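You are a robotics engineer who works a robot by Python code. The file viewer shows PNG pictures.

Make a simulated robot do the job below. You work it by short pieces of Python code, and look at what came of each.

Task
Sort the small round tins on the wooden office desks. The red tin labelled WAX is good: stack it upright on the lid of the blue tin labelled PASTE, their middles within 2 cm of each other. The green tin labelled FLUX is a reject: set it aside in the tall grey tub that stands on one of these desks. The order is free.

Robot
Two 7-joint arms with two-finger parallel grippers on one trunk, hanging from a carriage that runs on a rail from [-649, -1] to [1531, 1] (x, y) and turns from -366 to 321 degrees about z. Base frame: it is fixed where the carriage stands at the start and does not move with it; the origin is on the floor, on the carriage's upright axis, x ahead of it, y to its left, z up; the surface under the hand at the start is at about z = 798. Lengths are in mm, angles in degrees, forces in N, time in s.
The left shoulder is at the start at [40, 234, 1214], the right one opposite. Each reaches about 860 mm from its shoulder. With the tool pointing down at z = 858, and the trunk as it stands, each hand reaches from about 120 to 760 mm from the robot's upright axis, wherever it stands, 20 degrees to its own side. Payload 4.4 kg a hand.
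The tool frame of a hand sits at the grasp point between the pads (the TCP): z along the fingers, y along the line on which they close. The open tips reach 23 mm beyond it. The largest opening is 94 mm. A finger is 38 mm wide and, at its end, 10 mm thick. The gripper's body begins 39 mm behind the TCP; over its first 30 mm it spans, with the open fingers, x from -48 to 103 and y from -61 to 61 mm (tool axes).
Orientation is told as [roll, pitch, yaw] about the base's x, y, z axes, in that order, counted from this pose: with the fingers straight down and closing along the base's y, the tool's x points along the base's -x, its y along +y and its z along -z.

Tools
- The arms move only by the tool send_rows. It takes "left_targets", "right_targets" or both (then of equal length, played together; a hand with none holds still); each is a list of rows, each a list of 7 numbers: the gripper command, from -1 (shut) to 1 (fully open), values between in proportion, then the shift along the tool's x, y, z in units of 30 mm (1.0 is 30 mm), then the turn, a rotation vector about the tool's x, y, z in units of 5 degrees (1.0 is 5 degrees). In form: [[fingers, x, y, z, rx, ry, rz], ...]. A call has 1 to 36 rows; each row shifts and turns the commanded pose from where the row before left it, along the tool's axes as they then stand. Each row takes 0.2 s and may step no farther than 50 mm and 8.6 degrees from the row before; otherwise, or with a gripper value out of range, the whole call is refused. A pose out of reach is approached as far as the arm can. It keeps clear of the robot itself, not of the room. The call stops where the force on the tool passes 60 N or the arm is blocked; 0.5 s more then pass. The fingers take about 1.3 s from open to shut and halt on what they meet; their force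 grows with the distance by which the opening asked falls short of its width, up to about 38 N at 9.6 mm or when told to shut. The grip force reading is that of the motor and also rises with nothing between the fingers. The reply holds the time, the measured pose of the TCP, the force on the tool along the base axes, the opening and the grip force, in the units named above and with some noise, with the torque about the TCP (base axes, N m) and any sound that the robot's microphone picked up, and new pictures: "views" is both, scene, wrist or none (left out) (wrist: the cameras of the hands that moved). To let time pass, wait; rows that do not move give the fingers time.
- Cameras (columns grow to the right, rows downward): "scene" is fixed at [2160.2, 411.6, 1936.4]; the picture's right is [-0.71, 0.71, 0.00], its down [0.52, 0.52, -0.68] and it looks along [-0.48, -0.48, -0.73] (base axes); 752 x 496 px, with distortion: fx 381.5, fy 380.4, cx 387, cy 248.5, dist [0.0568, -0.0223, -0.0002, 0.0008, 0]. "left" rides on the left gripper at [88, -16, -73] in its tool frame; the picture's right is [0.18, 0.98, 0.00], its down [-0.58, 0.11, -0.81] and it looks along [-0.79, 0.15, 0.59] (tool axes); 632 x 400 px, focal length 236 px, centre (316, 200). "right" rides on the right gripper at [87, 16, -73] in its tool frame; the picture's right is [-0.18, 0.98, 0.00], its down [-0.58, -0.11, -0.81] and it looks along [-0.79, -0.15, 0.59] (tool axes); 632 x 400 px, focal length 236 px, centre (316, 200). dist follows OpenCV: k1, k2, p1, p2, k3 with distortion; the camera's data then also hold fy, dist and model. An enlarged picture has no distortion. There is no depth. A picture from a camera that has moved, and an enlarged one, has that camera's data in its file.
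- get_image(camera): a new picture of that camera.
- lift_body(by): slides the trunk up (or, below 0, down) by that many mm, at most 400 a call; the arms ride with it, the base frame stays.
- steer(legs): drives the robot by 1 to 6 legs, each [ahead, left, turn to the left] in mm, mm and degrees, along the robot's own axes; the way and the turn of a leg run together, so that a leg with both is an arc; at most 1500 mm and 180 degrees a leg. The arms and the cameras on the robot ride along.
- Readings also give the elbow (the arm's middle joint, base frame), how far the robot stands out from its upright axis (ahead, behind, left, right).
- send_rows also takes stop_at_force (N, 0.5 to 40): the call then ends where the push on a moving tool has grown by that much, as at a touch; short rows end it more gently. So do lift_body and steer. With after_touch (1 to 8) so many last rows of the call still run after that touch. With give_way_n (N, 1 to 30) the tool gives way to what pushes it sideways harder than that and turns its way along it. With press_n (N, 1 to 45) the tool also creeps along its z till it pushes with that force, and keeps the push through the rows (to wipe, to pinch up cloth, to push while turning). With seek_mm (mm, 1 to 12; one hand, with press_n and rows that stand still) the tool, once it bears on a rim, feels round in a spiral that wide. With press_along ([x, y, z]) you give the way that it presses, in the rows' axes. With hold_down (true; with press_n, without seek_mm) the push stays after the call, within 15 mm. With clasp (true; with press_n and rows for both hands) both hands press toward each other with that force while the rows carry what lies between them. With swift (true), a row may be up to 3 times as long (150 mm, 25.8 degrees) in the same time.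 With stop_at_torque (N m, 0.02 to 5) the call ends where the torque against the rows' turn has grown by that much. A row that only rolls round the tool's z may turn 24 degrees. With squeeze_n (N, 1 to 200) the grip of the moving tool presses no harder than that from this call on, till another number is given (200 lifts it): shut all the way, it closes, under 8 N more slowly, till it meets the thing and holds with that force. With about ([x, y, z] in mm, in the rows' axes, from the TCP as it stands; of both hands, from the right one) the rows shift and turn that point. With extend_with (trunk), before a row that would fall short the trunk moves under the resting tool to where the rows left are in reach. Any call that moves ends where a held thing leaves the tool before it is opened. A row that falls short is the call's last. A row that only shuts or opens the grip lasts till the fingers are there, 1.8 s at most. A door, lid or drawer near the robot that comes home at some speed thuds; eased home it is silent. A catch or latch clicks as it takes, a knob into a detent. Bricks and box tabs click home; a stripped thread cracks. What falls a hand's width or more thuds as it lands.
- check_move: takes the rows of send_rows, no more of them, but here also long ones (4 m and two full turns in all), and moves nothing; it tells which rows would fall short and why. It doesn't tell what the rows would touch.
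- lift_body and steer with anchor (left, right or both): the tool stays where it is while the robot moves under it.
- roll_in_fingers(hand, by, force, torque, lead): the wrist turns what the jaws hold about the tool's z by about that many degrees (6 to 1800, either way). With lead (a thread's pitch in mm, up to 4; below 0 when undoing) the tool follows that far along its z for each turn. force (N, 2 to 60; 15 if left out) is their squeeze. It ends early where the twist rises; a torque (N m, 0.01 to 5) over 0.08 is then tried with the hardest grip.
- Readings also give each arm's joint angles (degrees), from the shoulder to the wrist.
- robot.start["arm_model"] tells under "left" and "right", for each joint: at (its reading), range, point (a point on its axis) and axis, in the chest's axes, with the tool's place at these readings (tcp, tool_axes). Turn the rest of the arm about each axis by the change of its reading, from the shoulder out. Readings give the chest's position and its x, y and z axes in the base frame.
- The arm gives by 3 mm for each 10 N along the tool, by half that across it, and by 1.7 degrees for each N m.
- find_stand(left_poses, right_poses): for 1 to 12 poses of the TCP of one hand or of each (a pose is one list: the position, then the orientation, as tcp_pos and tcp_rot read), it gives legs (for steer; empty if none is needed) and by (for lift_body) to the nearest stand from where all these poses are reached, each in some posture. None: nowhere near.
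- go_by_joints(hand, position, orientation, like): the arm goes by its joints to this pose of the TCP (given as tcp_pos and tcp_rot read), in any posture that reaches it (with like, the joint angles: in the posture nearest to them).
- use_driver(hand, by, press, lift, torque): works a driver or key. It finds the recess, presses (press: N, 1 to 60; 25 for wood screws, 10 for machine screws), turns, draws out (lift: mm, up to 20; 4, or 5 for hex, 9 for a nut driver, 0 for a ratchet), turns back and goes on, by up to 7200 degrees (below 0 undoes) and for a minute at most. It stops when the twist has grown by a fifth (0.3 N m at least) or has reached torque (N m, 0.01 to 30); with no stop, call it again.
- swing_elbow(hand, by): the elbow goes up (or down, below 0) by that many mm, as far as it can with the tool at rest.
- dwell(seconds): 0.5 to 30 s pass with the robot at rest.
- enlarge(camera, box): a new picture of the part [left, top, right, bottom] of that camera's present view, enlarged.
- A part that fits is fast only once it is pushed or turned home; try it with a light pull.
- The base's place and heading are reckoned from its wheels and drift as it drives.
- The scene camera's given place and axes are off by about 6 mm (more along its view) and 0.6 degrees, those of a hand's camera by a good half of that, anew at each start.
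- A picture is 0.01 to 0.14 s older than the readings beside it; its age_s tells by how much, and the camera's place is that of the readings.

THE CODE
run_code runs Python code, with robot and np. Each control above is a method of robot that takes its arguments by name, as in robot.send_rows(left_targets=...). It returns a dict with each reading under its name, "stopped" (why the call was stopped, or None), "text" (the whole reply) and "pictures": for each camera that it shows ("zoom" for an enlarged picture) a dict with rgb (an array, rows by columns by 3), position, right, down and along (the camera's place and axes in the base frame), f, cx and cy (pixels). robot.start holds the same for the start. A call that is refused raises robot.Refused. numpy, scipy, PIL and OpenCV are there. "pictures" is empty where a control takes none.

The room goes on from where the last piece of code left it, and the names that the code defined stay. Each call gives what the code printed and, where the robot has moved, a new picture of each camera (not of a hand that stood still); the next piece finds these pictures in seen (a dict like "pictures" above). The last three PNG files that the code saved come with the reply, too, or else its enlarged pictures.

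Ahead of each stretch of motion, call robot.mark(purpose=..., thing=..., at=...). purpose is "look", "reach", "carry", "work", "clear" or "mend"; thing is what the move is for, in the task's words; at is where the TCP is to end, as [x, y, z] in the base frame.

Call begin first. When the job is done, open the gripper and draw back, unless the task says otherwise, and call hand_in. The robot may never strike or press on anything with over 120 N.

Request:
begin()

```text
The code runs in /workdir/runs/start0.
t: 0.0
left_tcp_pos: [560.3, -25.0, 1212.3]
left_tcp_rot: [0.0, 0.0, 0.0]
left_ft_force: [1.7, -0.4, 0.2]
left_ft_torque: [0.01, 0.0, 0.01]
left_grip_width: 93.9
left_gripper_force: 0.0
left_joint angles: [91.7, 4.4, -64.2, 72.2, 83.3, -115.2, 66.8]
left_elbow: [414.5, 235.4, 1239.1]
right_tcp_pos: [313.2, -396.6, 1205.1]
right_tcp_rot: [0.0, 0.1, 0.1]
right_ft_force: [-0.1, -0.7, -0.3]
right_ft_torque: [-0.03, 0.0, 0.02]
right_grip_width: 94.2
right_gripper_force: 0.0
right_joint angles: [11.7, 116.2, 2.4, 130.4, 119.2, -84.4, 36.8]
right_elbow: [36.5, -571.1, 1385.7]
trunk travel left (down, up): [-351.0, 419.0]
robot x, y, heading: [-2.2, 0.8, -0.1]
stands out: [611.0, 94.0, 314.0, 654.0]
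chest position: [0.4, -0.5, 1215.2]
chest axes: [[1.0, 0.0, 0.0], [0.0, 1.0, 0.0], [0.0, 0.0, 1.0]]
at 0 s; pictures: scene, right, left
```

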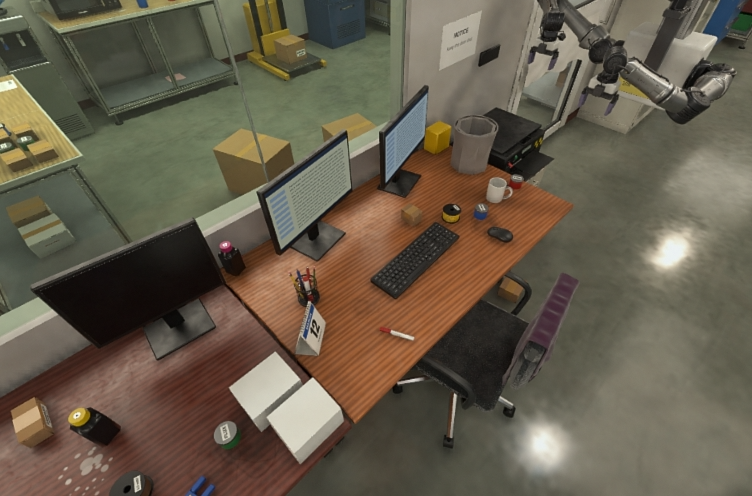

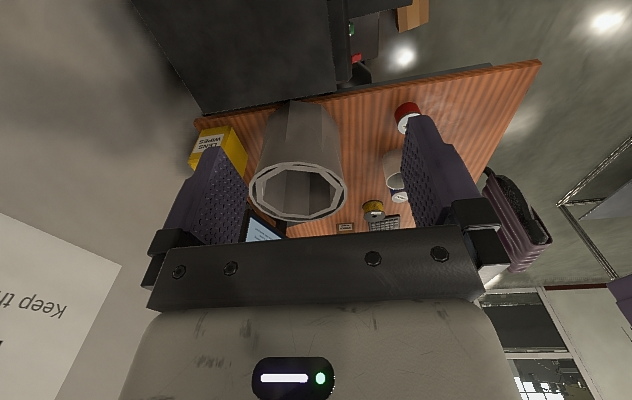

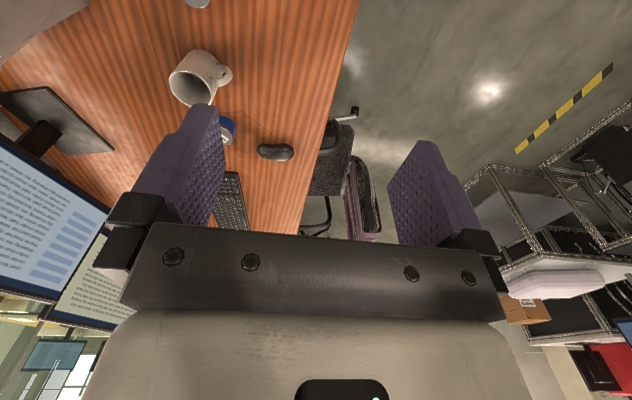

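```python
from PIL import Image
import cv2
print(robot.start.keys())
for k,v in robot.start['pictures'].items():
    print(k,{a:b for a,b in v.items() if a!='rgb'})
print(robot.start['arm_model'])
z1=robot.enlarge(camera='scene',box=[420,150,550,250])
z2=robot.enlarge(camera='scene',box=[170,390,290,480])
z3=robot.enlarge(camera='scene',box=[400,90,560,200])
print(z1['text'])
print({a:b for a,b in z1['pictures']['zoom'].items() if a!='rgb'})
```

```text
dict_keys(['stopped', 'text', 't', 'left_tcp_pos', 'left_tcp_rot', 'left_ft_force', 'left_ft_torque', 'left_grip_width', 'left_gripper_force', 'left_joint angles', 'left_elbow', 'right_tcp_pos', 'right_tcp_rot', 'right_ft_force', 'right_ft_torque', 'right_grip_width', 'right_gripper_force', 'right_joint angles', 'right_elbow', 'trunk travel left (down, up)', 'robot x, y, heading', 'stands out', 'chest position', 'chest axes', 'pictures', 'arm_model'])
scene {'position': array([2160.2,  411.6, 1936.4]), 'right': array([-0.7072,  0.707 ,  0.    ]), 'down': array([ 0.5185,  0.5186, -0.6799]), 'along': array([-0.4807, -0.4808, -0.7333]), 'f': 381.5, 'cx': 387.0, 'cy': 248.5, 'fy': 380.4, 'dist': array([ 0.0568, -0.0223, -0.0002,  0.0008,  0.    ]), 'model': 'radial', 'age_s': 0.12}
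right {'position': array([ 225.1, -380.8, 1276.2]), 'right': array([ 0.1849,  0.9828, -0.0017]), 'down': array([ 0.5817, -0.1081,  0.8062]), 'along': array([ 0.7921, -0.15  , -0.5916]), 'f': 236.0, 'cx': 316.0, 'cy': 200.0, 'age_s': 0.095}
left {'position': array([ 472.3,  -41.5, 1284.2]), 'right': array([-1.829e-01,  9.832e-01,  3.000e-04]), 'down': array([0.5823, 0.108 , 0.8059]), 'along': array([ 0.7922,  0.1476, -0.5922]), 'f': 236.0, 'cx': 316.0, 'cy': 200.0, 'age_s': 0.1}
{'left': {'at': [91.7, 4.38, -64.21, 72.24, 83.35, -115.17, 66.78], 'range': [[-66.0, 170.0], [-23.0, 147.0], [-147.0, 147.0], [2.0, 144.0], [-164.0, 164.0], [-115.0, 115.0], [-172.0, 172.0]], 'point': [[40.0, 161.4, 0.0], [40.0, 234.3, 0.0], [152.0, 242.9, 3.3], [415.0, 234.9, 24.8], [481.3, 159.1, 65.8], [560.4, -25.0, 159.9], [560.4, -25.0, 104.9]], 'axis': [[0.0, -1.0, 0.0], [-0.0297, 0.0, 0.9996], [-0.9966, -0.0764, -0.0296], [0.06, -0.4337, -0.899], [-0.3572, 0.8317, -0.4251], [-0.9189, -0.3945, 0.0002], [0.0003, -0.0001, 1.0]], 'slides': [False, False, False, False, False, False, False], 'tcp': [560.4, -25.0, -2.1], 'tool_axes': [[-1.0, -0.0003, 0.0003], [-0.0003, 1.0, 0.0001], [-0.0003, 0.0001, -1.0]]}, 'right': {'at': [11.72, 116.24, 2.42, 130.41, 119.17, -84.4, 36.81], 'range': [[-66.0, 170.0], [-23.0, 147.0], [-147.0, 147.0], [2.0, 144.0], [-164.0, 164.0], [-115.0, 115.0], [-172.0, 172.0]], 'point': [[40.0, -161.4, 0.0], [40.0, -234.4, 0.0], [29.9, -335.1, 48.7], [36.7, -569.7, 169.7], [137.3, -528.6, 174.7], [313.7, -396.7, 153.0], [313.7, -396.8, 98.0]], 'axis': [[0.0, -1.0, 0.0], [-0.9791, 0.0, -0.2032], [-0.0898, -0.8969, 0.433], [-0.2234, 0.4418, 0.8688], [0.7972, 0.5957, -0.0979], [0.5986, -0.8011, 0.0003], [0.0, -0.0004, -1.0]], 'slides': [False, False, False, False, False, False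, False], 'tcp': [313.7, -396.8, -9.0], 'tool_axes': [[-1.0, 0.0007, 0.0], [0.0007, 1.0, -0.0004], [0.0, -0.0004, -1.0]]}}
4.98 times; it has an f, cx and cy of its own
{'position': array([2160.2,  411.6, 1936.4]), 'right': array([-0.7072,  0.707 ,  0.    ]), 'down': array([ 0.5185,  0.5186, -0.6799]), 'along': array([-0.4807, -0.4808, -0.7333]), 'f': 1898.6, 'cx': -107.3, 'cy': 489.4, 'age_s': 0.12}
at 0 s; pictures: 002_zoom.png, 003_zoom.png, 004_zoom.png
```

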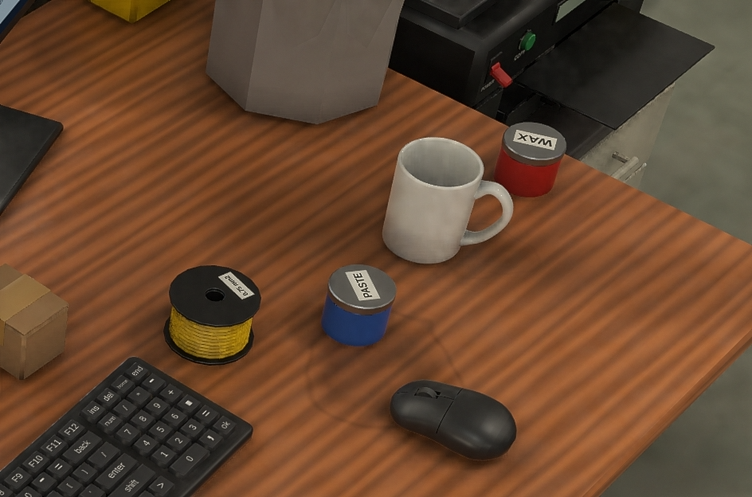

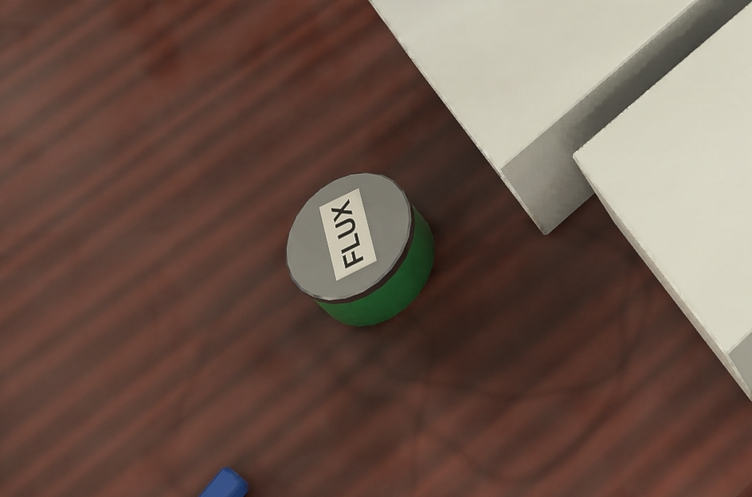

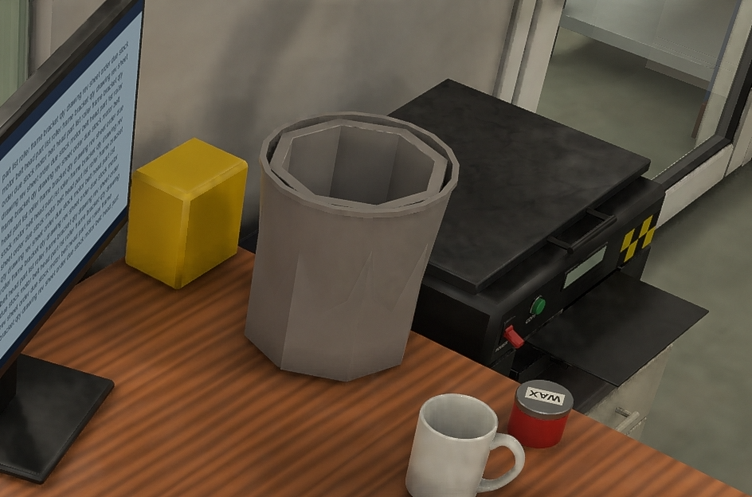

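```python
Z1,Z2,Z3=[z['pictures']['zoom'] for z in (z1,z2,z3)]
S0=robot.start['pictures']
def ray(c,u,v):
    if 'dist' in c:
        K=np.array([[c['f'],0,c['cx']],[0,c['fy'],c['cy']],[0,0,1.]])
        x,y=cv2.undistortPoints(np.array([[[u,v]]],float),K,np.array(c['dist']))[0,0]
    else:
        x,y=(u-c['cx'])/c['f'],(v-c['cy'])/c['f']
    d=np.array(c['along'])+x*np.array(c['right'])+y*np.array(c['down'])
    return np.array(c['position'],float),d/np.linalg.norm(d)
def atz(c,u,v,z):
    p,d=ray(c,u,v); return p+d*(z-p[2])/d[2]
def proj(c,P):
    q=np.atleast_2d(P)-np.array(c['position'])
    x=q@c['right']/(q@c['along']); y=q@c['down']/(q@c['along'])
    if 'dist' in c:
        k1,k2,p1,p2,k3=c['dist']; r2=x*x+y*y; s=1+k1*r2+k2*r2*r2
        x,y=x*s+2*p1*x*y+p2*(r2+2*x*x),y*s+p1*(r2+2*y*y)+2*p2*x*y
    return np.stack([c['cx']+c['f']*x,c['cy']+c.get('fy',c['f'])*y],1)
def tri(*obs):
    A=np.zeros((3,3));b=np.zeros(3);R=[ray(*o) for o in obs]
    for p,d in R:
        M=np.eye(3)-np.outer(d,d);A+=M;b+=M@p
    X=np.linalg.solve(A,b)
    return X,[round(float(np.linalg.norm(np.cross(X-p,d))),1) for p,d in R]
np.set_printoptions(precision=1,suppress=True)
Z4=robot.enlarge(camera='right',box=[300,80,500,230])['pictures']['zoom']
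Z5=robot.enlarge(camera='left',box=[110,0,350,170])['pictures']['zoom']
Z6=robot.enlarge(camera='right',box=[200,85,420,235])['pictures']['zoom']
```

```text
at 0 s; pictures: 005_zoom.png, 006_zoom.png, 007_zoom.png
```

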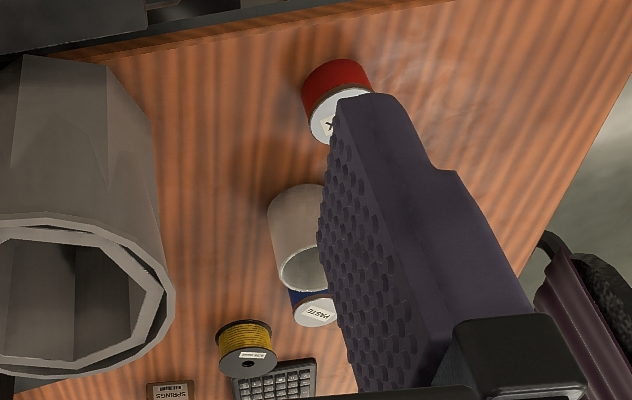

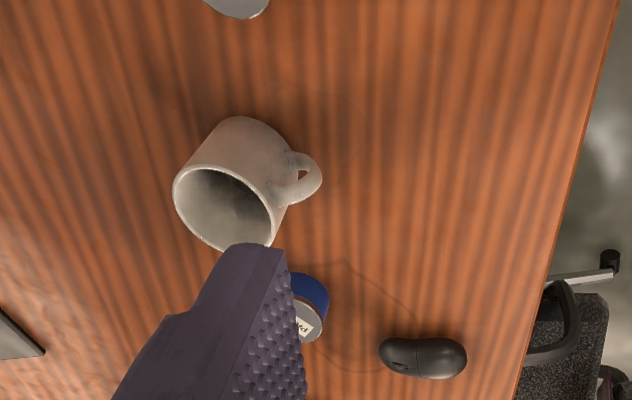

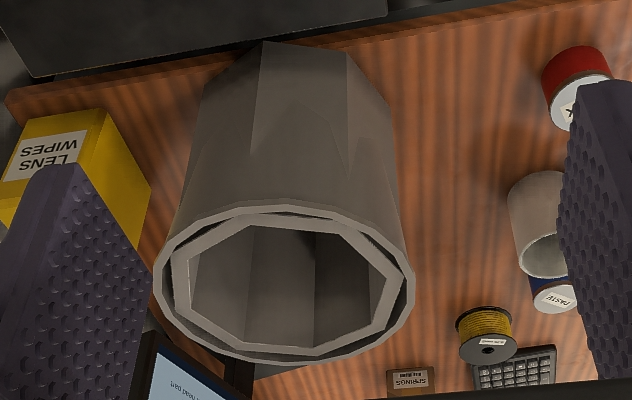

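```python
print('paste lid',tri((Z1,362,286),(Z4,318,313)))
print('wax lid',tri((Z1,534,141),(Z4,343,118)))
print('spool',tri((Z1,215,295),(Z4,248,364)))
print('mug',tri((Z1,441,162),(Z5,224,210)))
print('tub',tri((Z3,360,162),(Z6,284,283)))
print('mouse wheel',tri((Z1,426,391),(Z5,399,365)))
print('desk corner',tri((S0['scene'],573,206),(S0['right'],541,61)))
for n,c,u,v in [('paste bottom front',Z1,353,345),('wax bottom front',Z1,523,196),('flux',Z2,362,326),('tub front',Z3,346,381)]:
    print(n,atz(c,u,v,798))
for z in (830,835,840,845):
    print(z,atz(Z1,362,286,z),atz(Z1,534,141,z),atz(Z2,350,237,z))
print('desk edges',[atz(S0['scene'],u,v,798) for u,v in [(573,206),(354,421),(225,282),(287,493)]])
print(atz(Z3,261,158,990),atz(Z3,459,168,990))
```

```text
paste lid (array([ 921.2, -216.2,  785.9]), [2.1, 2.1])
wax lid (array([ 617.9, -223.7,  785.2]), [2.7, 2.7])
spool (array([1028.1, -303.5,  787.3]), [1.4, 1.4])
mug (array([ 764.7, -245.4,  825.1]), [2.9, 2.9])
tub (array([ 621.3, -500.5,  953.6]), [5.0, 5.0])
mouse wheel (array([ 975.6, -103.5,  765.1]), [3.3, 3.3])
desk corner (array([546.6,  51.1, 729. ]), [3.6, 3.6])
paste bottom front [1005.1 -171.   798. ]
wax bottom front [ 718.5 -179.6  798. ]
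flux [2241.8 -115.8  798. ]
tub front [ 763.6 -387.6  798. ]
830 [ 969.  -194.2  830. ] [ 678.9 -201.4  830. ] [2223.2 -141.4  830. ]
835 [ 974.4 -191.4  835. ] [ 685.6 -198.6  835. ] [2222.9 -138.9  835. ]
840 [ 979.8 -188.7  840. ] [ 692.3 -195.9  840. ] [2222.6 -136.4  840. ]
845 [ 985.2 -185.9  845. ] [ 699.  -193.1  845. ] [2222.3 -133.9  845. ]
desk edges [array([642.1,  69.4, 798. ]), array([1954.8,   73.2,  798. ]), array([1962.4, -641.3,  798. ]), array([2187.3,   82.2,  798. ])]
[ 742.8 -552.3  990. ] [ 611.5 -392.1  990. ]
at 0 s; pictures: none, as the robot has not moved
```

```python
Z7=robot.enlarge(camera='scene',box=[510,0,752,160])['pictures']['zoom']
Z8=robot.enlarge(camera='scene',box=[515,20,640,125])['pictures']['zoom']
Z9=robot.enlarge(camera='scene',box=[200,70,600,400])['pictures']['zoom']
```

```text
at 0 s; pictures: 008_zoom.png, 009_zoom.png, 010_zoom.png
```

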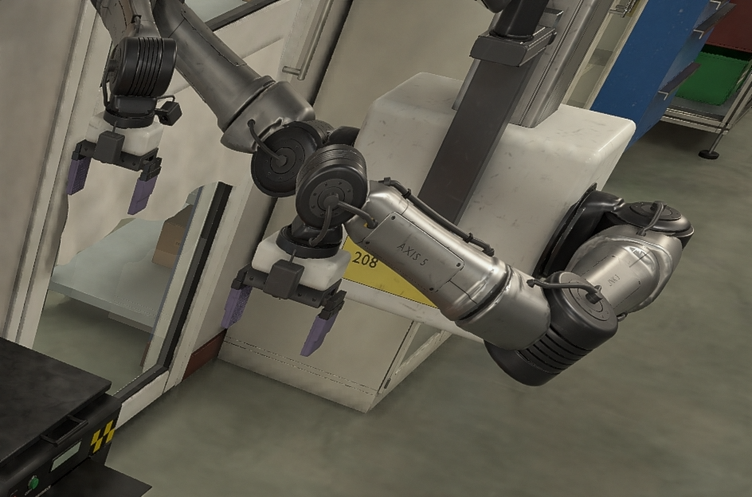

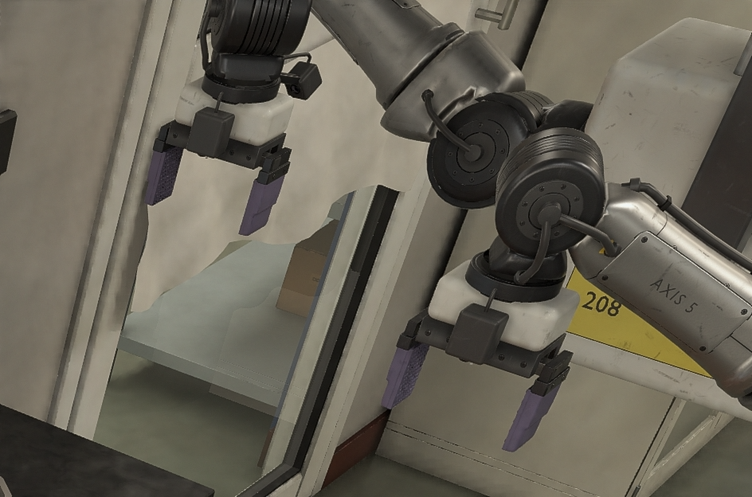

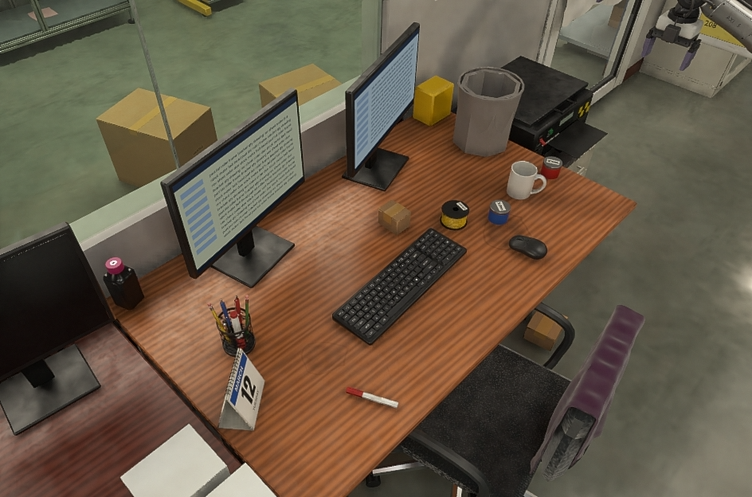

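```python
def draw(c,pts,name,scale=1,lines=()):
    im=np.ascontiguousarray(c['rgb'].copy())
    if scale!=1: im=cv2.resize(im,None,fx=scale,fy=scale,interpolation=cv2.INTER_CUBIC)
    if len(pts):
        for u,v in (proj(c,np.array(pts,float))+0.5)*scale-0.5:
            cv2.circle(im,(int(round(u)),int(round(v))),2,(0,255,0),-1)
    for L in lines:
        q=(proj(c,np.array(L,float))+0.5)*scale-0.5
        cv2.polylines(im,[np.round(q*16).astype(np.int32)],True,(0,255,255),1,cv2.LINE_AA,4)
    Image.fromarray(im).save(name)
def circ(x,y,z,r,n=48): 
    a=np.linspace(0,2*np.pi,n,endpoint=False); return np.stack([x+r*np.cos(a),y+r*np.sin(a),z+0*a],1)
pts=[]
for T in (robot.start['left_tcp_pos'],robot.start['right_tcp_pos']):
    for sy in(-57,-47,47,57):
        for sx in (-12,12): pts.append(np.array(T)+[sx,sy,-23])
draw(Z8,pts,'a.png',2)
print('mug L/R',tri((Z4,316,268),(Z5,224,210)))
print('paste L/R',tri((Z4,318,313),(Z5,296,322)))
for z in (735,745):
  print(z,'monitor1 foot',[atz(Z9,u,v,z) for u,v in [(343,176),(384,190),(409,157)]])
  print(z,'monitor2 foot',[atz(Z9,u,v,z) for u,v in [(251,287),(295,246),(212,266)]])
  print('tub base',[atz(Z3,u,v,z) for u,v in [(246,335),(281,369),(346,381),(402,362)]])
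  print('tub base R',[atz(Z6,u,v,z) for u,v in [(203,88),(263,41),(346,51),(389,108)]])
```

```text
mug L/R (array([ 760.4, -240.3,  836.3]), [3.9, 3.9])
paste L/R (array([ 913.9, -213.6,  786.2]), [3.7, 3.7])
735 monitor1 foot [array([1110. , -705.5,  735. ]), array([1066.6, -559.5,  735. ]), array([ 876.4, -620.1,  735. ])]
735 monitor2 foot [array([1628.4, -533.2,  735. ]), array([1438.4, -568.6,  735. ]), array([1657.9, -674.4,  735. ])]
tub base [array([ 696.4, -570.1,  735. ]), array([ 720.8, -499. ,  735. ]), array([ 686.3, -431.8,  735. ]), array([ 610.2, -407.7,  735. ])]
tub base R [array([ 567.9, -575.7,  735. ]), array([ 530.7, -504. ,  735. ]), array([ 554.7, -430.4,  735. ]), array([ 624.9, -398. ,  735. ])]
745 monitor1 foot [array([1118.8, -696.2,  745. ]), array([1075.7, -551.5,  745. ]), array([ 887. , -611.5,  745. ])]
745 monitor2 foot [array([1632.8, -525.3,  745. ]), array([1444.4, -560.5,  745. ]), array([1662. , -665.4,  745. ])]
tub base [array([ 708.6, -562. ,  745. ]), array([ 732.8, -491.4,  745. ]), array([ 698.6, -424.8,  745. ]), array([ 623.1, -400.9,  745. ])]
tub base R [array([ 561.6, -572.1,  745. ]), array([ 525.1, -501.7,  745. ]), array([ 548.6, -429.5,  745. ]), array([ 617.5, -397.7,  745. ])]
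at 0 s; pictures: a.png
```

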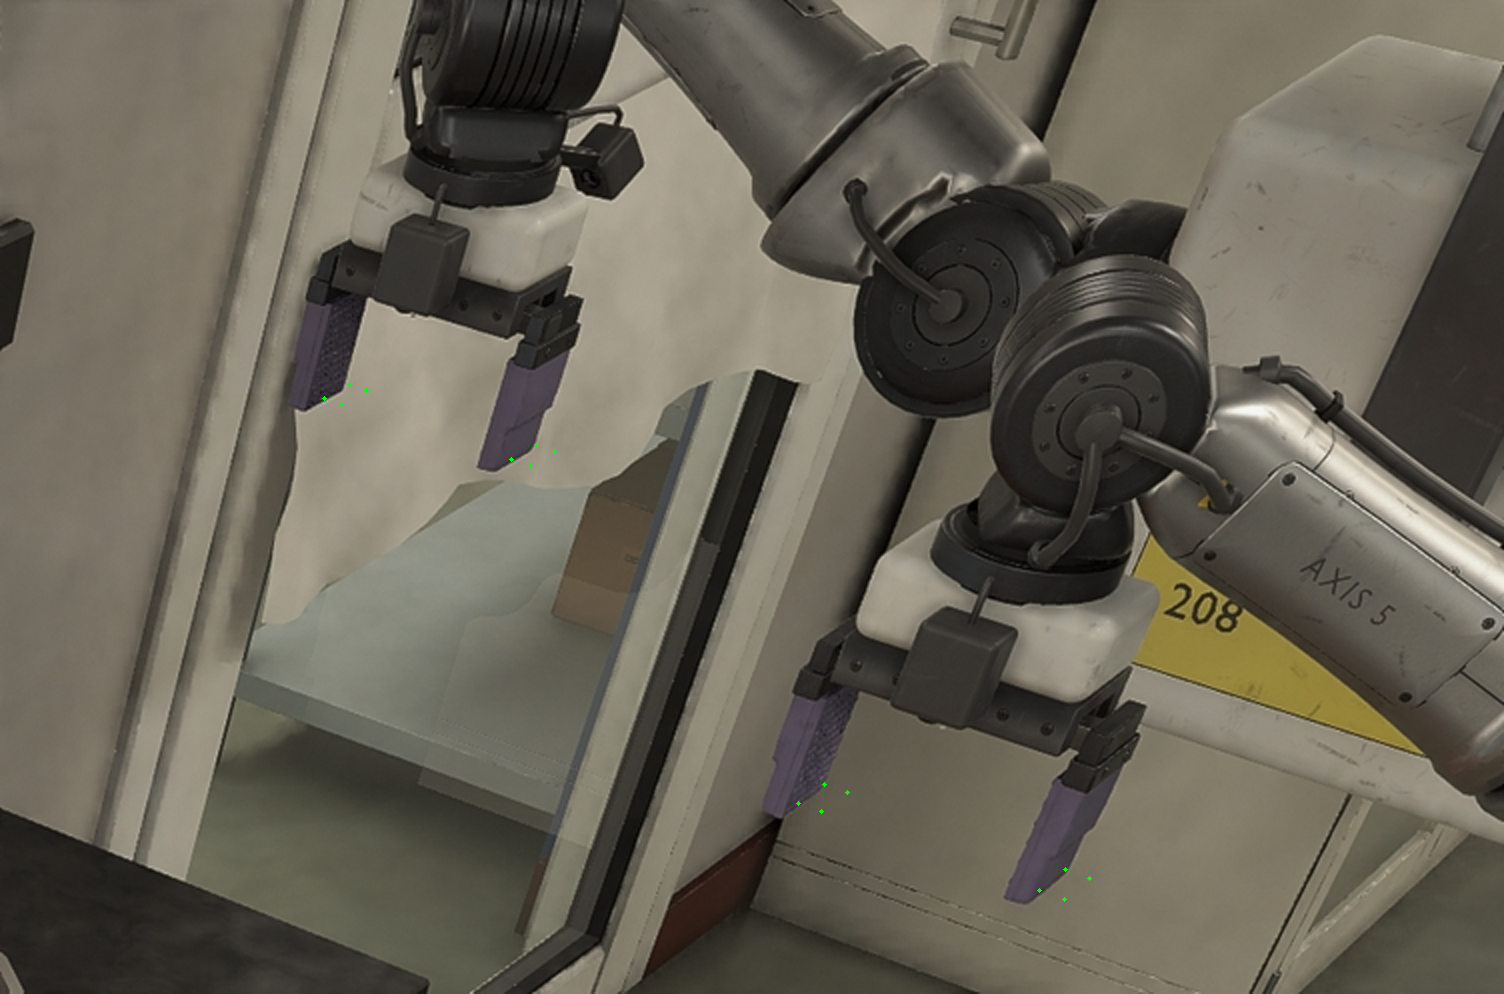

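```python
ZA=robot.enlarge(camera='scene',box=[435,108,520,180])['pictures']['zoom']
ZB=robot.enlarge(camera='right',box=[240,150,356,230])['pictures']['zoom']
draw(ZA,[],'a.png',2);draw(ZB,[],'b.png',2);draw(Z1,[],'c.png',2)
```

```text
at 0 s; pictures: a.png, b.png, c.png
```

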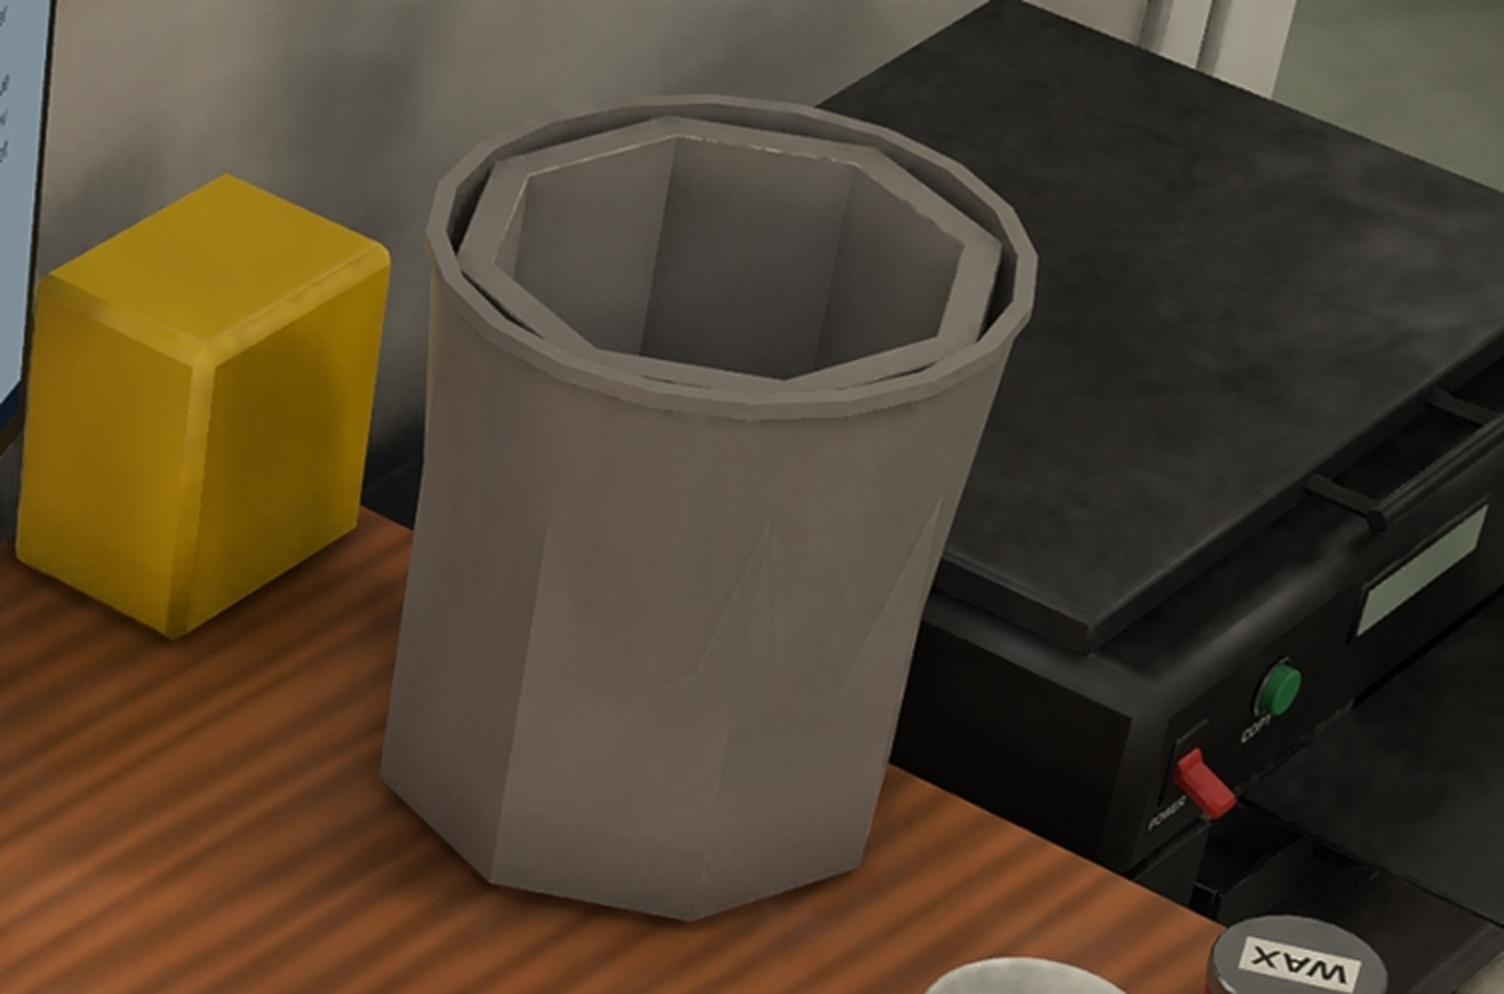

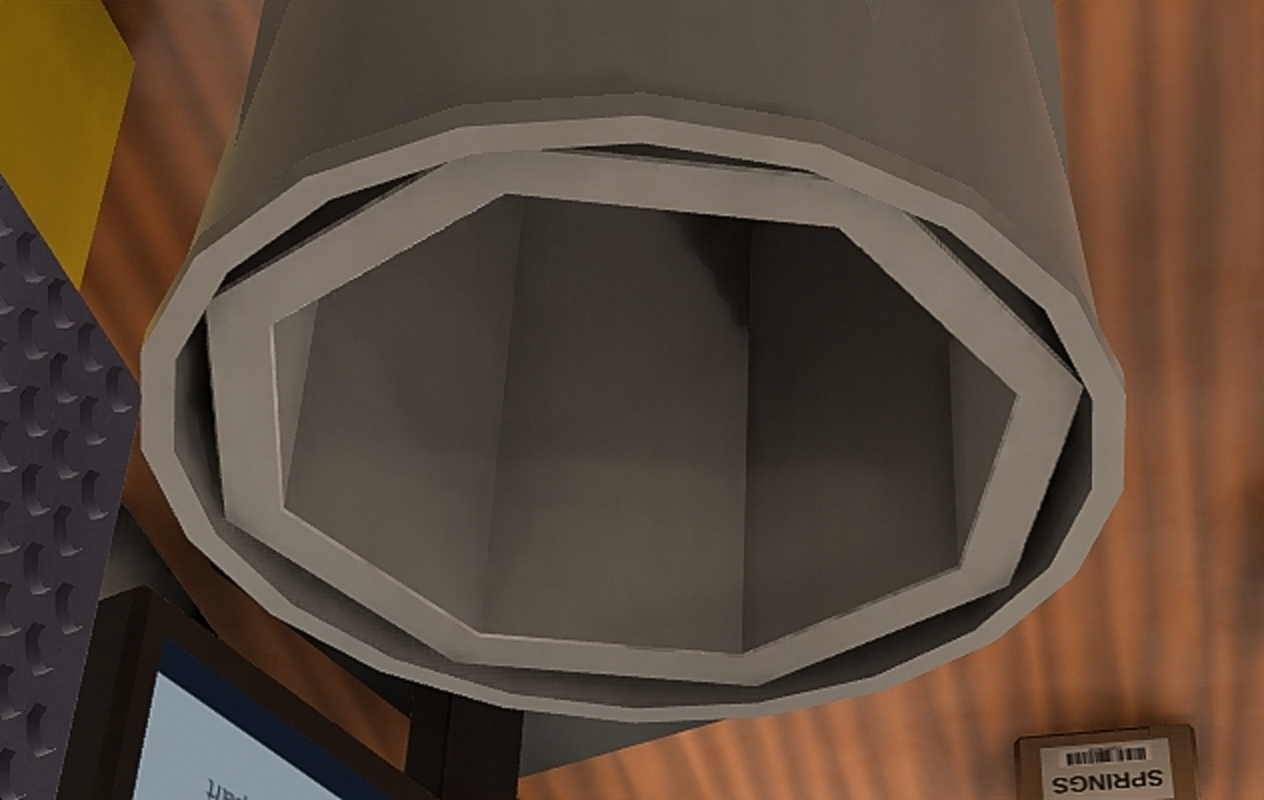

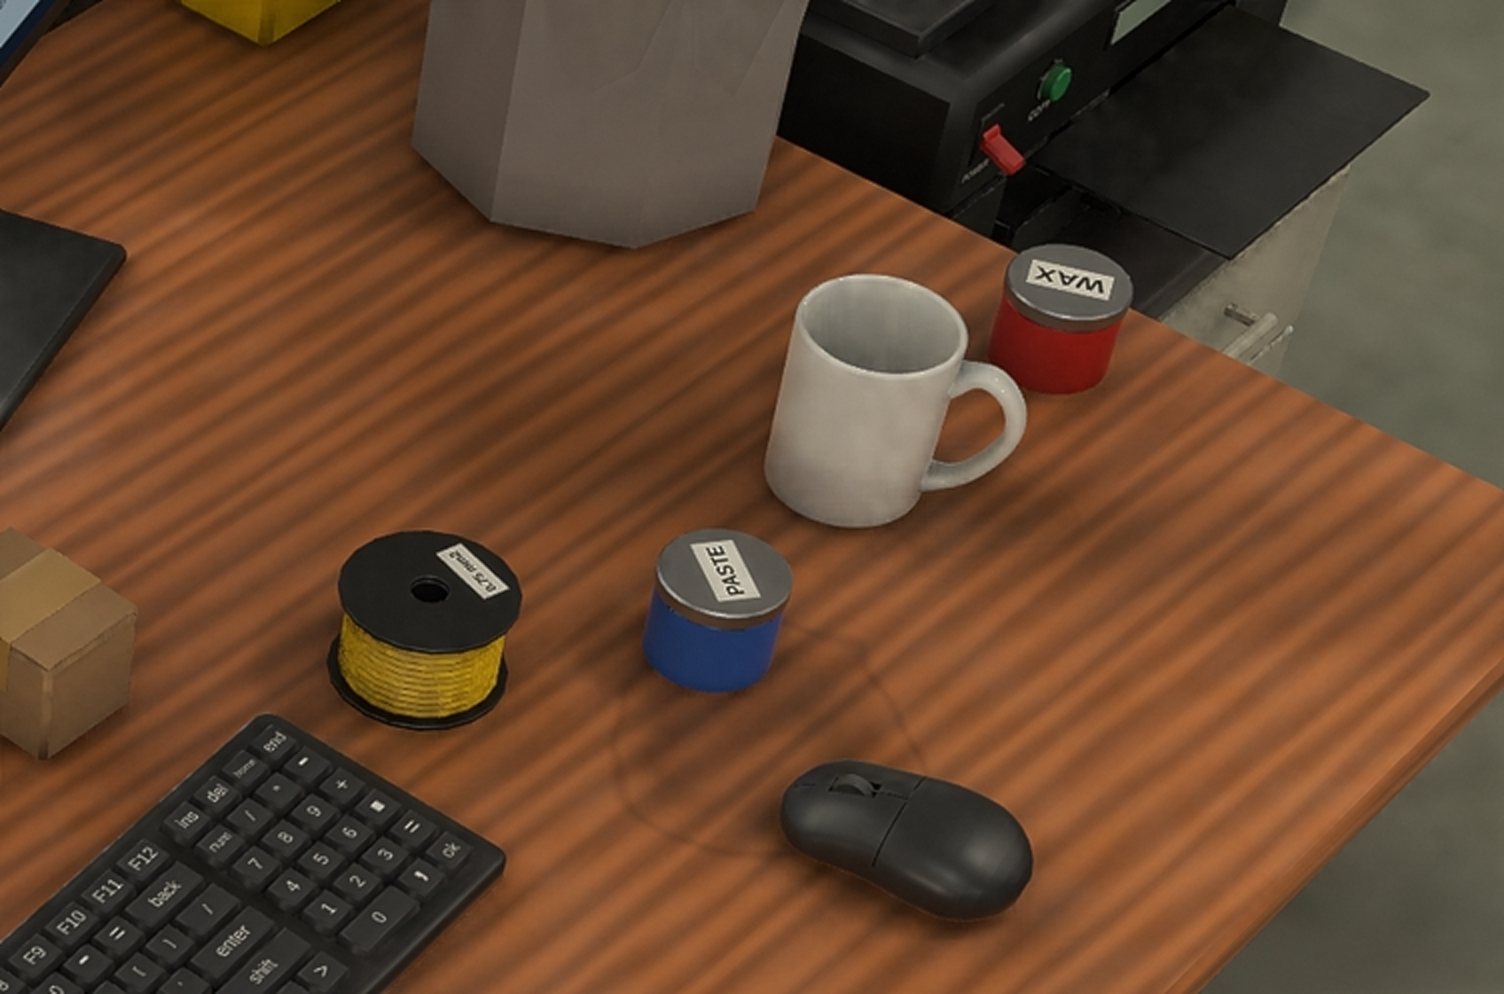

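```python
from scipy.optimize import least_squares
from scipy.spatial.transform import Rotation as Rot
h=lambda u,v:((u+.5)/2-.5,(v+.5)/2-.5)
obs={}
A=[(598,350),(786,380),(937,337),(964,245),(855,163),(675,136),(528,177),(497,265)]
B=[(743,653),(959,566),(1017,395),(838,228),(506,194),(273,323),(285,508),(481,634)]
for i in range(8): obs['oct%d'%i]=[('s',ZA,*h(*A[i])),('r',ZB,*h(*B[i]))]
obs['paste']=[('s',Z1,*h(725,571)),('r',Z4,318.5,314)]
obs['spool']=[('s',Z1,*h(430,590)),('r',Z4,248,364)]
obs['mug']=[('s',Z1,*h(882,324)),('l',Z5,224,210)]
obs['wheel']=[('s',Z1,*h(853,784)),('l',Z5,399,365)]
obs['corner']=[('s',Z9,637,203),('r',S0['right'],541,61)]
obs['tubb']=[('s',ZA,*h(860,868)),('r',Z6,389,108)]
obs['foot']=[('s',Z9,384,189),('l',S0['left'],115,150)]
obs['foot2']=[('s',Z9,409,156),('l',S0['left'],48,86)]
TL=np.array(robot.start['left_tcp_pos']);TR=np.array(robot.start['right_tcp_pos'])
known=[(TL+[0,-52,-23],h(797,800)),(TL+[0,52,-23],h(1036,884)),(TR+[0,-52,-23],h(318,398)),(TR+[0,52,-23],h(504,459))]
def corr(c,p):
    R=Rot.from_rotvec(np.radians(p[:3])).as_matrix(); d=dict(c)
    for k in('right','down','along'): d[k]=R@np.array(c[k])
    d['position']=np.array(c['position'])+p[3:]; return d
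names=list(obs)
X0=np.array([tri(*[o[1:] for o in obs[n]])[0] for n in names])
def res(p):
    P={'s':p[:6],'r':p[6:12],'l':p[12:18]};X=p[18:].reshape(-1,3);r=[]
    r+=list(p[:6]/[.4,.4,.4,5,5,5])+list(p[6:12]/[.25,.25,.25,2.5,2.5,2.5])+list(p[12:18]/[.25,.25,.25,2.5,2.5,2.5])
    for n,x in zip(names,X):
        for k,c,u,v in obs[n]: r+=list((proj(corr(c,P[k]),x)[0]-[u,v])/1.0)
    for x,uv in known: r+=list((proj(corr(Z8,P['s']),x)[0]-uv)/2)
    return np.array(r)
s=least_squares(res,np.r_[np.zeros(18),X0.ravel()])
np.set_printoptions(precision=2)
print(s.cost,s.x[:18].reshape(3,6)); PS,PR,PL=s.x[:18].reshape(3,6)
np.set_printoptions(precision=1)
X=dict(zip(names,s.x[18:].reshape(-1,3)))
for n in names: print(n,X[n])
O=np.array([X['oct%d'%i] for i in range(8)]);print(O.mean(0),np.linalg.norm(O-O.mean(0),axis=1),np.degrees(np.arctan2(*(O-O.mean(0))[:,1::-1].T)))
c1=corr(Z1,PS);zl=X['paste'][2]
wax=atz(c1,*h(1070,280),zl);print('wax',wax)
flux=atz(corr(Z2,PS),349.5,236.5,zl);print('flux',flux)
L=[]
for p in (wax,X['paste']): L+=[circ(*p,30),circ(p[0],p[1],p[2]-45,29)]
draw(c1,[],'a.png',2,L)
draw(corr(Z2,PS),[],'b.png',1,[circ(*flux,30),circ(flux[0],flux[1],flux[2]-45,29)])
```

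```text
5.332904853416313 [[-0.06  0.05 -0.33 -1.2   0.1   0.12]
 [ 0.18  0.03  0.1  -1.26  1.    2.51]
 [-0.1  -0.04 -0.01 -0.49  0.77  0.73]]
oct0 [ 708.5 -487.4  960.9]
oct1 [ 679.5 -429.1  961.7]
oct2 [ 618.6 -408.4  961.3]
oct3 [ 559.9 -436.9  961.7]
oct4 [ 538.8 -498.2  961.6]
oct5 [ 567.8 -556.9  960.7]
oct6 [ 629.6 -577.6  960.7]
oct7 [ 687.2 -548.4  961.2]
paste [ 917.8 -210.8  790.6]
spool [1023.4 -298.7  790.8]
mug [ 761.  -240.5  830.1]
wheel [ 972.1 -100.   768.2]
corner [542.   56.8 735. ]
tubb [ 617.4 -393.5  744.7]
foot [1061.  -551.3  742.3]
foot2 [ 871.5 -609.3  741.9]
[ 623.8 -492.9  961.2] [84.9 84.7 84.6 84.9 85.1 85.  84.9 84.3] [   3.7   48.8   93.5  138.8 -176.4 -131.2  -86.1  -41.2]
wax [ 615.1 -217.1  790.6]
flux [2220.  -163.3  790.6]
at 0 s; pictures: a.png, b.png
```

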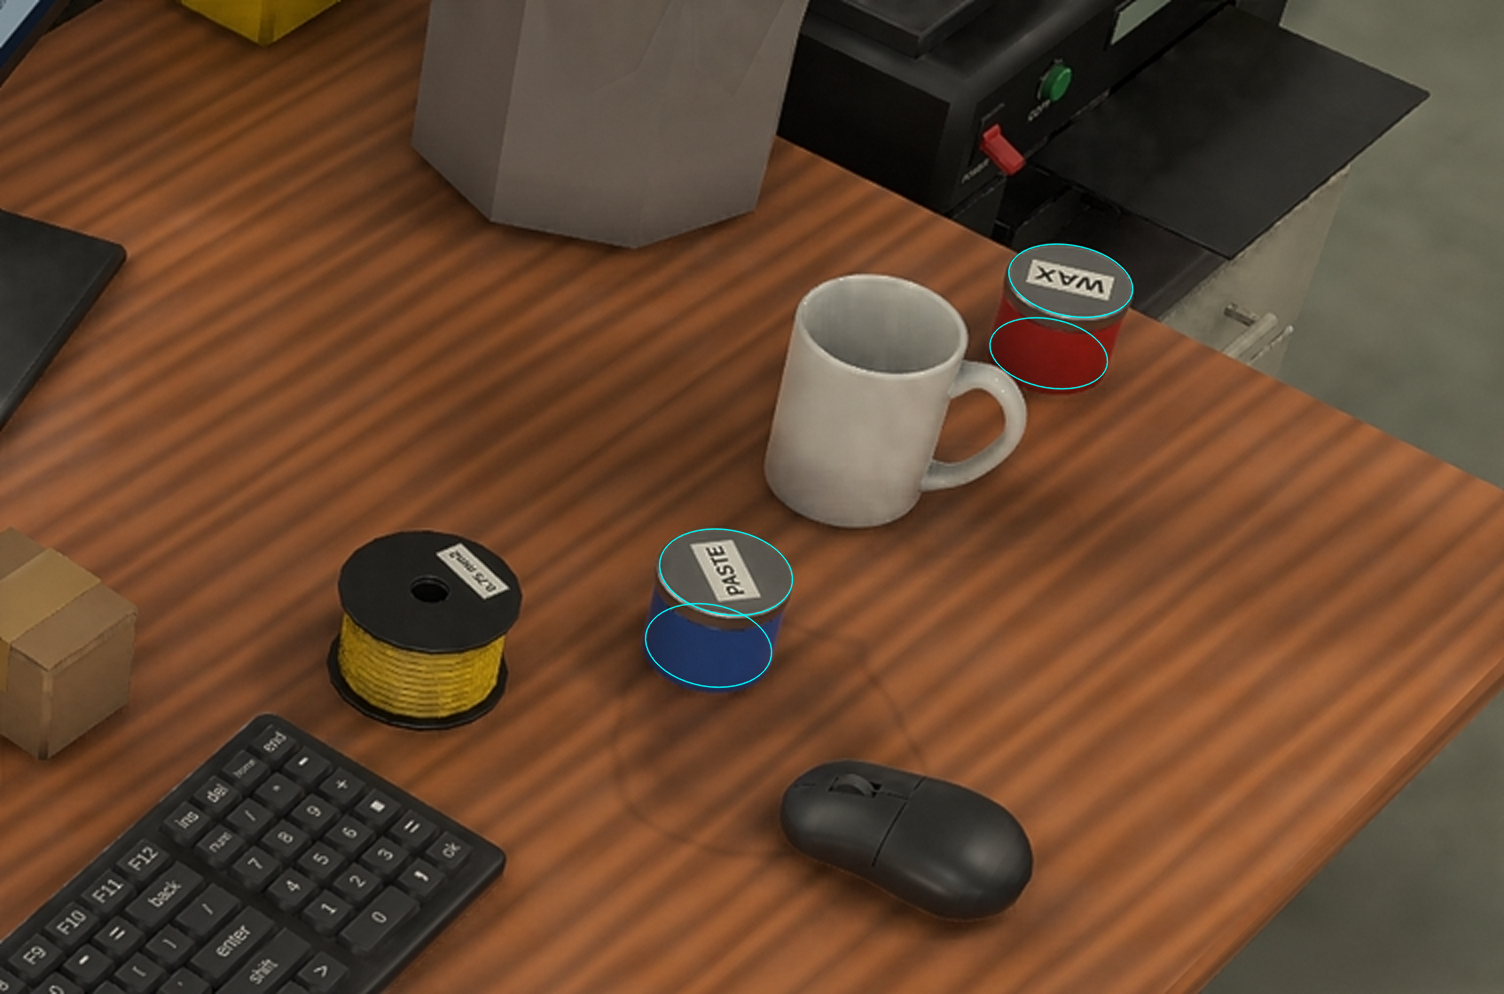

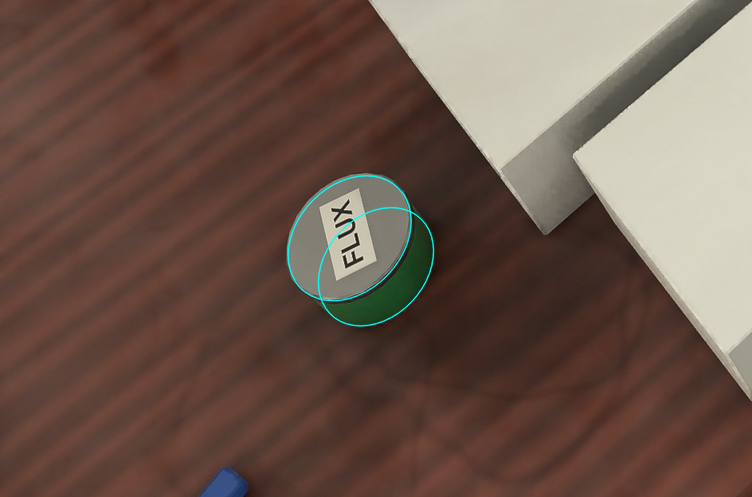

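```python
c9=corr(Z9,PS);cs=corr(S0['scene'],PS);cr=corr(S0['right'],PR);cl=corr(S0['left'],PL)
print('mon1 far top',tri((c9,419,22),(corr(ZB,PR),*h(148,588))))
for z in(1150,1200):
    print(z,'mon1',atz(c9,419,22,z),atz(c9,349,93,z),'mon2',atz(c9,297,90,z),atz(c9,164,183,z),'mon3',atz(cs,195,219,z),atz(cs,31,287,z))
print('chair back top end',tri((c9,632,310),(cl,365,163)),tri((c9,632,310),(cl,372,228)))
for z in(900,950,1000,1050): print(z,atz(c9,632,310,z),atz(c9,577,420,z))
print('wall foot',atz(cr,194,121,742),atz(c9,452,112,742))
print('boxes',[atz(corr(Z2,PS),u,v,z) for u,v,z in[(546,235,742),(501,170,800),(501,170,820),(501,170,840),(574,155,820),(574,155,840)]])
print(robot.find_stand(right_poses=[[615,-217,778,0,0,0],[615,-217,920,0,0,0],[918,-211,920,0,0,0],[918,-211,825,0,0,0]])['text'])
print(robot.find_stand(right_poses=[[2220,-163,785,0,0,0],[2220,-163,1000,0,0,0]])['text'])
print(robot.find_stand(right_poses=[[624,-493,880,0,0,0],[624,-493,1060,0,0,0]])['text'])
ZC=robot.enlarge(camera='left',box=[290,90,430,250])['pictures']['zoom']
ZD=robot.enlarge(camera='scene',box=[140,250,420,496])['pictures']['zoom']
```

```text
mon1 far top (array([ 671.9, -692.3, 1030.1]), [100.7, 100.7])
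1150 mon1 [ 771.  -693.8 1150. ] [1214.  -552.4 1150. ] mon2 [1298.7 -659.1 1150. ] [1752.8 -574.2 1150. ] mon3 [1957.5 -596.4 1150. ] [2360.1 -643.7 1150. ]
1200 mon1 [ 859.3 -623.5 1200. ] [1274.1 -491.1 1200. ] mon2 [1353.4 -591.1 1200. ] [1778.7 -511.5 1200. ] mon3 [1970.3 -532.3 1200. ] [2347.3 -576.6 1200. ]
chair back top end (array([972.7, 233.3, 739.4]), [20.5, 20.5]) (array([1117.6,  271.1,  893. ]), [1.8, 1.8])
900 [1123.6  273.6  900. ] [1459.4  327.7  900. ]
950 [1173.6  280.2  950. ] [1493.2  331.7  950. ]
1000 [1223.5  286.9 1000. ] [1526.9  335.8 1000. ]
1050 [1273.5  293.6 1050. ] [1560.7  339.8 1050. ]
wall foot [ 536.3 -764.4  742. ] [ 547.1 -680.4  742. ]
boxes [array([2149.1, -114.4,  742. ]), array([2148.3, -132.5,  800. ]), array([2148.5, -122.9,  820. ]), array([2148.7, -113.3,  840. ]), array([2118.5, -103. ,  820. ]), array([2119.2,  -93.8,  840. ])]
legs: [[299.1, 0.3, 0.0]]
by: -200.0
legs: None
by: None
legs: [[149.1, 0.1, 0.0]]
by: 0.0
at 0 s; pictures: scene, 016_zoom.png, 017_zoom.png
```

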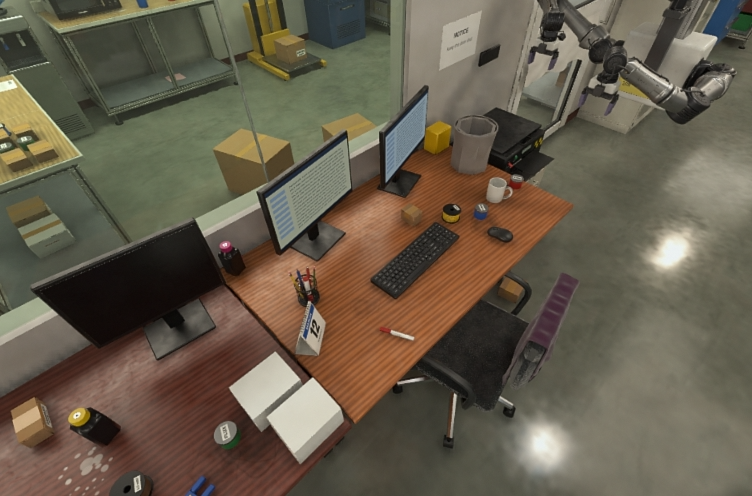

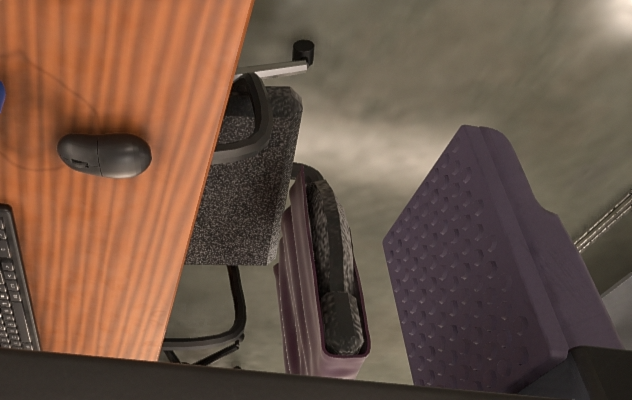

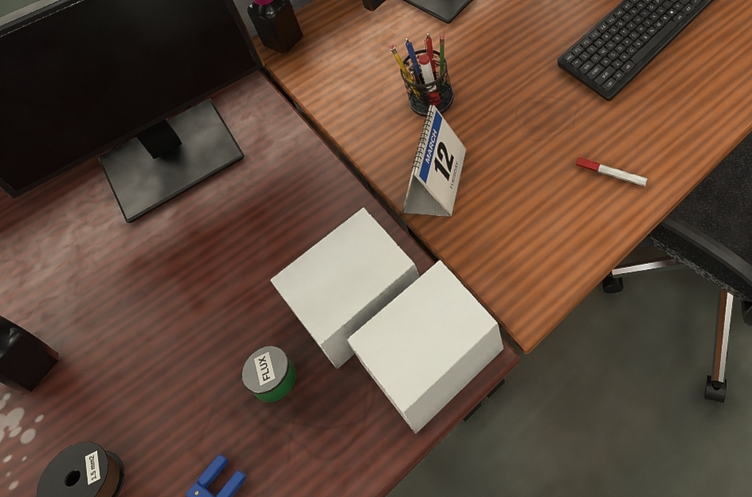

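```python
from scipy.spatial.transform import Slerp
R0=np.diag([-1.,1,-1])
def Rm(rpy): return Rot.from_euler('xyz',rpy,degrees=True).as_matrix()@R0
def rpy(R): return Rot.from_matrix(R@R0.T).as_euler('xyz',degrees=True)
last=robot.start
def pose(hand='right',r=None):
    r=r or last; return np.array(r[hand+'_tcp_pos'],float),Rm(r[hand+'_tcp_rot'])
def torows(p,R,poses,g):
    rows=[];g=np.broadcast_to(g,len(poses))
    for (q,Q),gi in zip(poses,g):
        rows.append([float(gi)]+list(map(float,R.T@(q-p)/30))+list(map(float,Rot.from_matrix(R.T@Q).as_rotvec(degrees=True)/5)));p,R=q,Q
    return rows
def curve(p,R,ctrl,Q=None,step=40,astep=7.5,turn_end=1.0,turn_start=0.0):
    from math import comb
    P=np.array([p]+list(ctrl),float);n=len(P)-1;t=np.linspace(0,1,400)
    C=sum(comb(n,i)*((1-t)**(n-i)*t**i)[:,None]*P[i] for i in range(n+1))
    S=np.r_[0,np.cumsum(np.linalg.norm(np.diff(C,axis=0),axis=1))]
    Q=R if Q is None else Q; rv=Rot.from_matrix(R.T@Q).as_rotvec()
    N=int(np.ceil(max(S[-1]/step,np.degrees(np.linalg.norm(rv))/astep/(turn_end-turn_start))))+2
    w=np.ones(N);w[0]=w[-1]=.35
    if N>4: w[1]=w[-2]=.75
    f=np.cumsum(w)/w.sum()
    return [(np.array([np.interp(x*S[-1],S,C[:,k]) for k in range(3)]),R@Rot.from_rotvec(rv*np.clip((x-turn_start)/(turn_end-turn_start),0,1)).as_matrix()) for x in f]
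def plan(ctrl,Q,g,**k):
    p,R=pose();return torows(p,R,curve(p,R,ctrl,Q,**k),g)
def go(rows,**k):
    global last
    last=robot.send_rows(right_targets=rows,**k);print(last['text']);return last
p,R=pose()
c_=curve(p,R,[[600,-225,1050],[615,-217,880]],Rm([0,0,0]))
c2=curve(*c_[-1],[[615,-217,777]])
print(robot.check_move(right_targets=torows(p,R,c_+c2,1))['text'])
c7=corr(Z7,PS)
for u,v in[(345,283),(490,345)]:
    o,d=ray(c7,u,v);print(o+d*(90-o[0])/d[0])
```

```text
right hand would fall short: row 11, 12, 13, 14, 15, 16, 17, 18, 19, 20 (row 11: joint 1, 2 at its end (1 is at the shoulder); short by 16.0 mm and 0.0 degrees; another posture of the arm reaches the last pose; with extend_with the robot looks for a place from which the rows are in reach)
[  90.   -79.9 1083. ]
[  90.   143.3 1063.1]
at 0 s; pictures: scene
```

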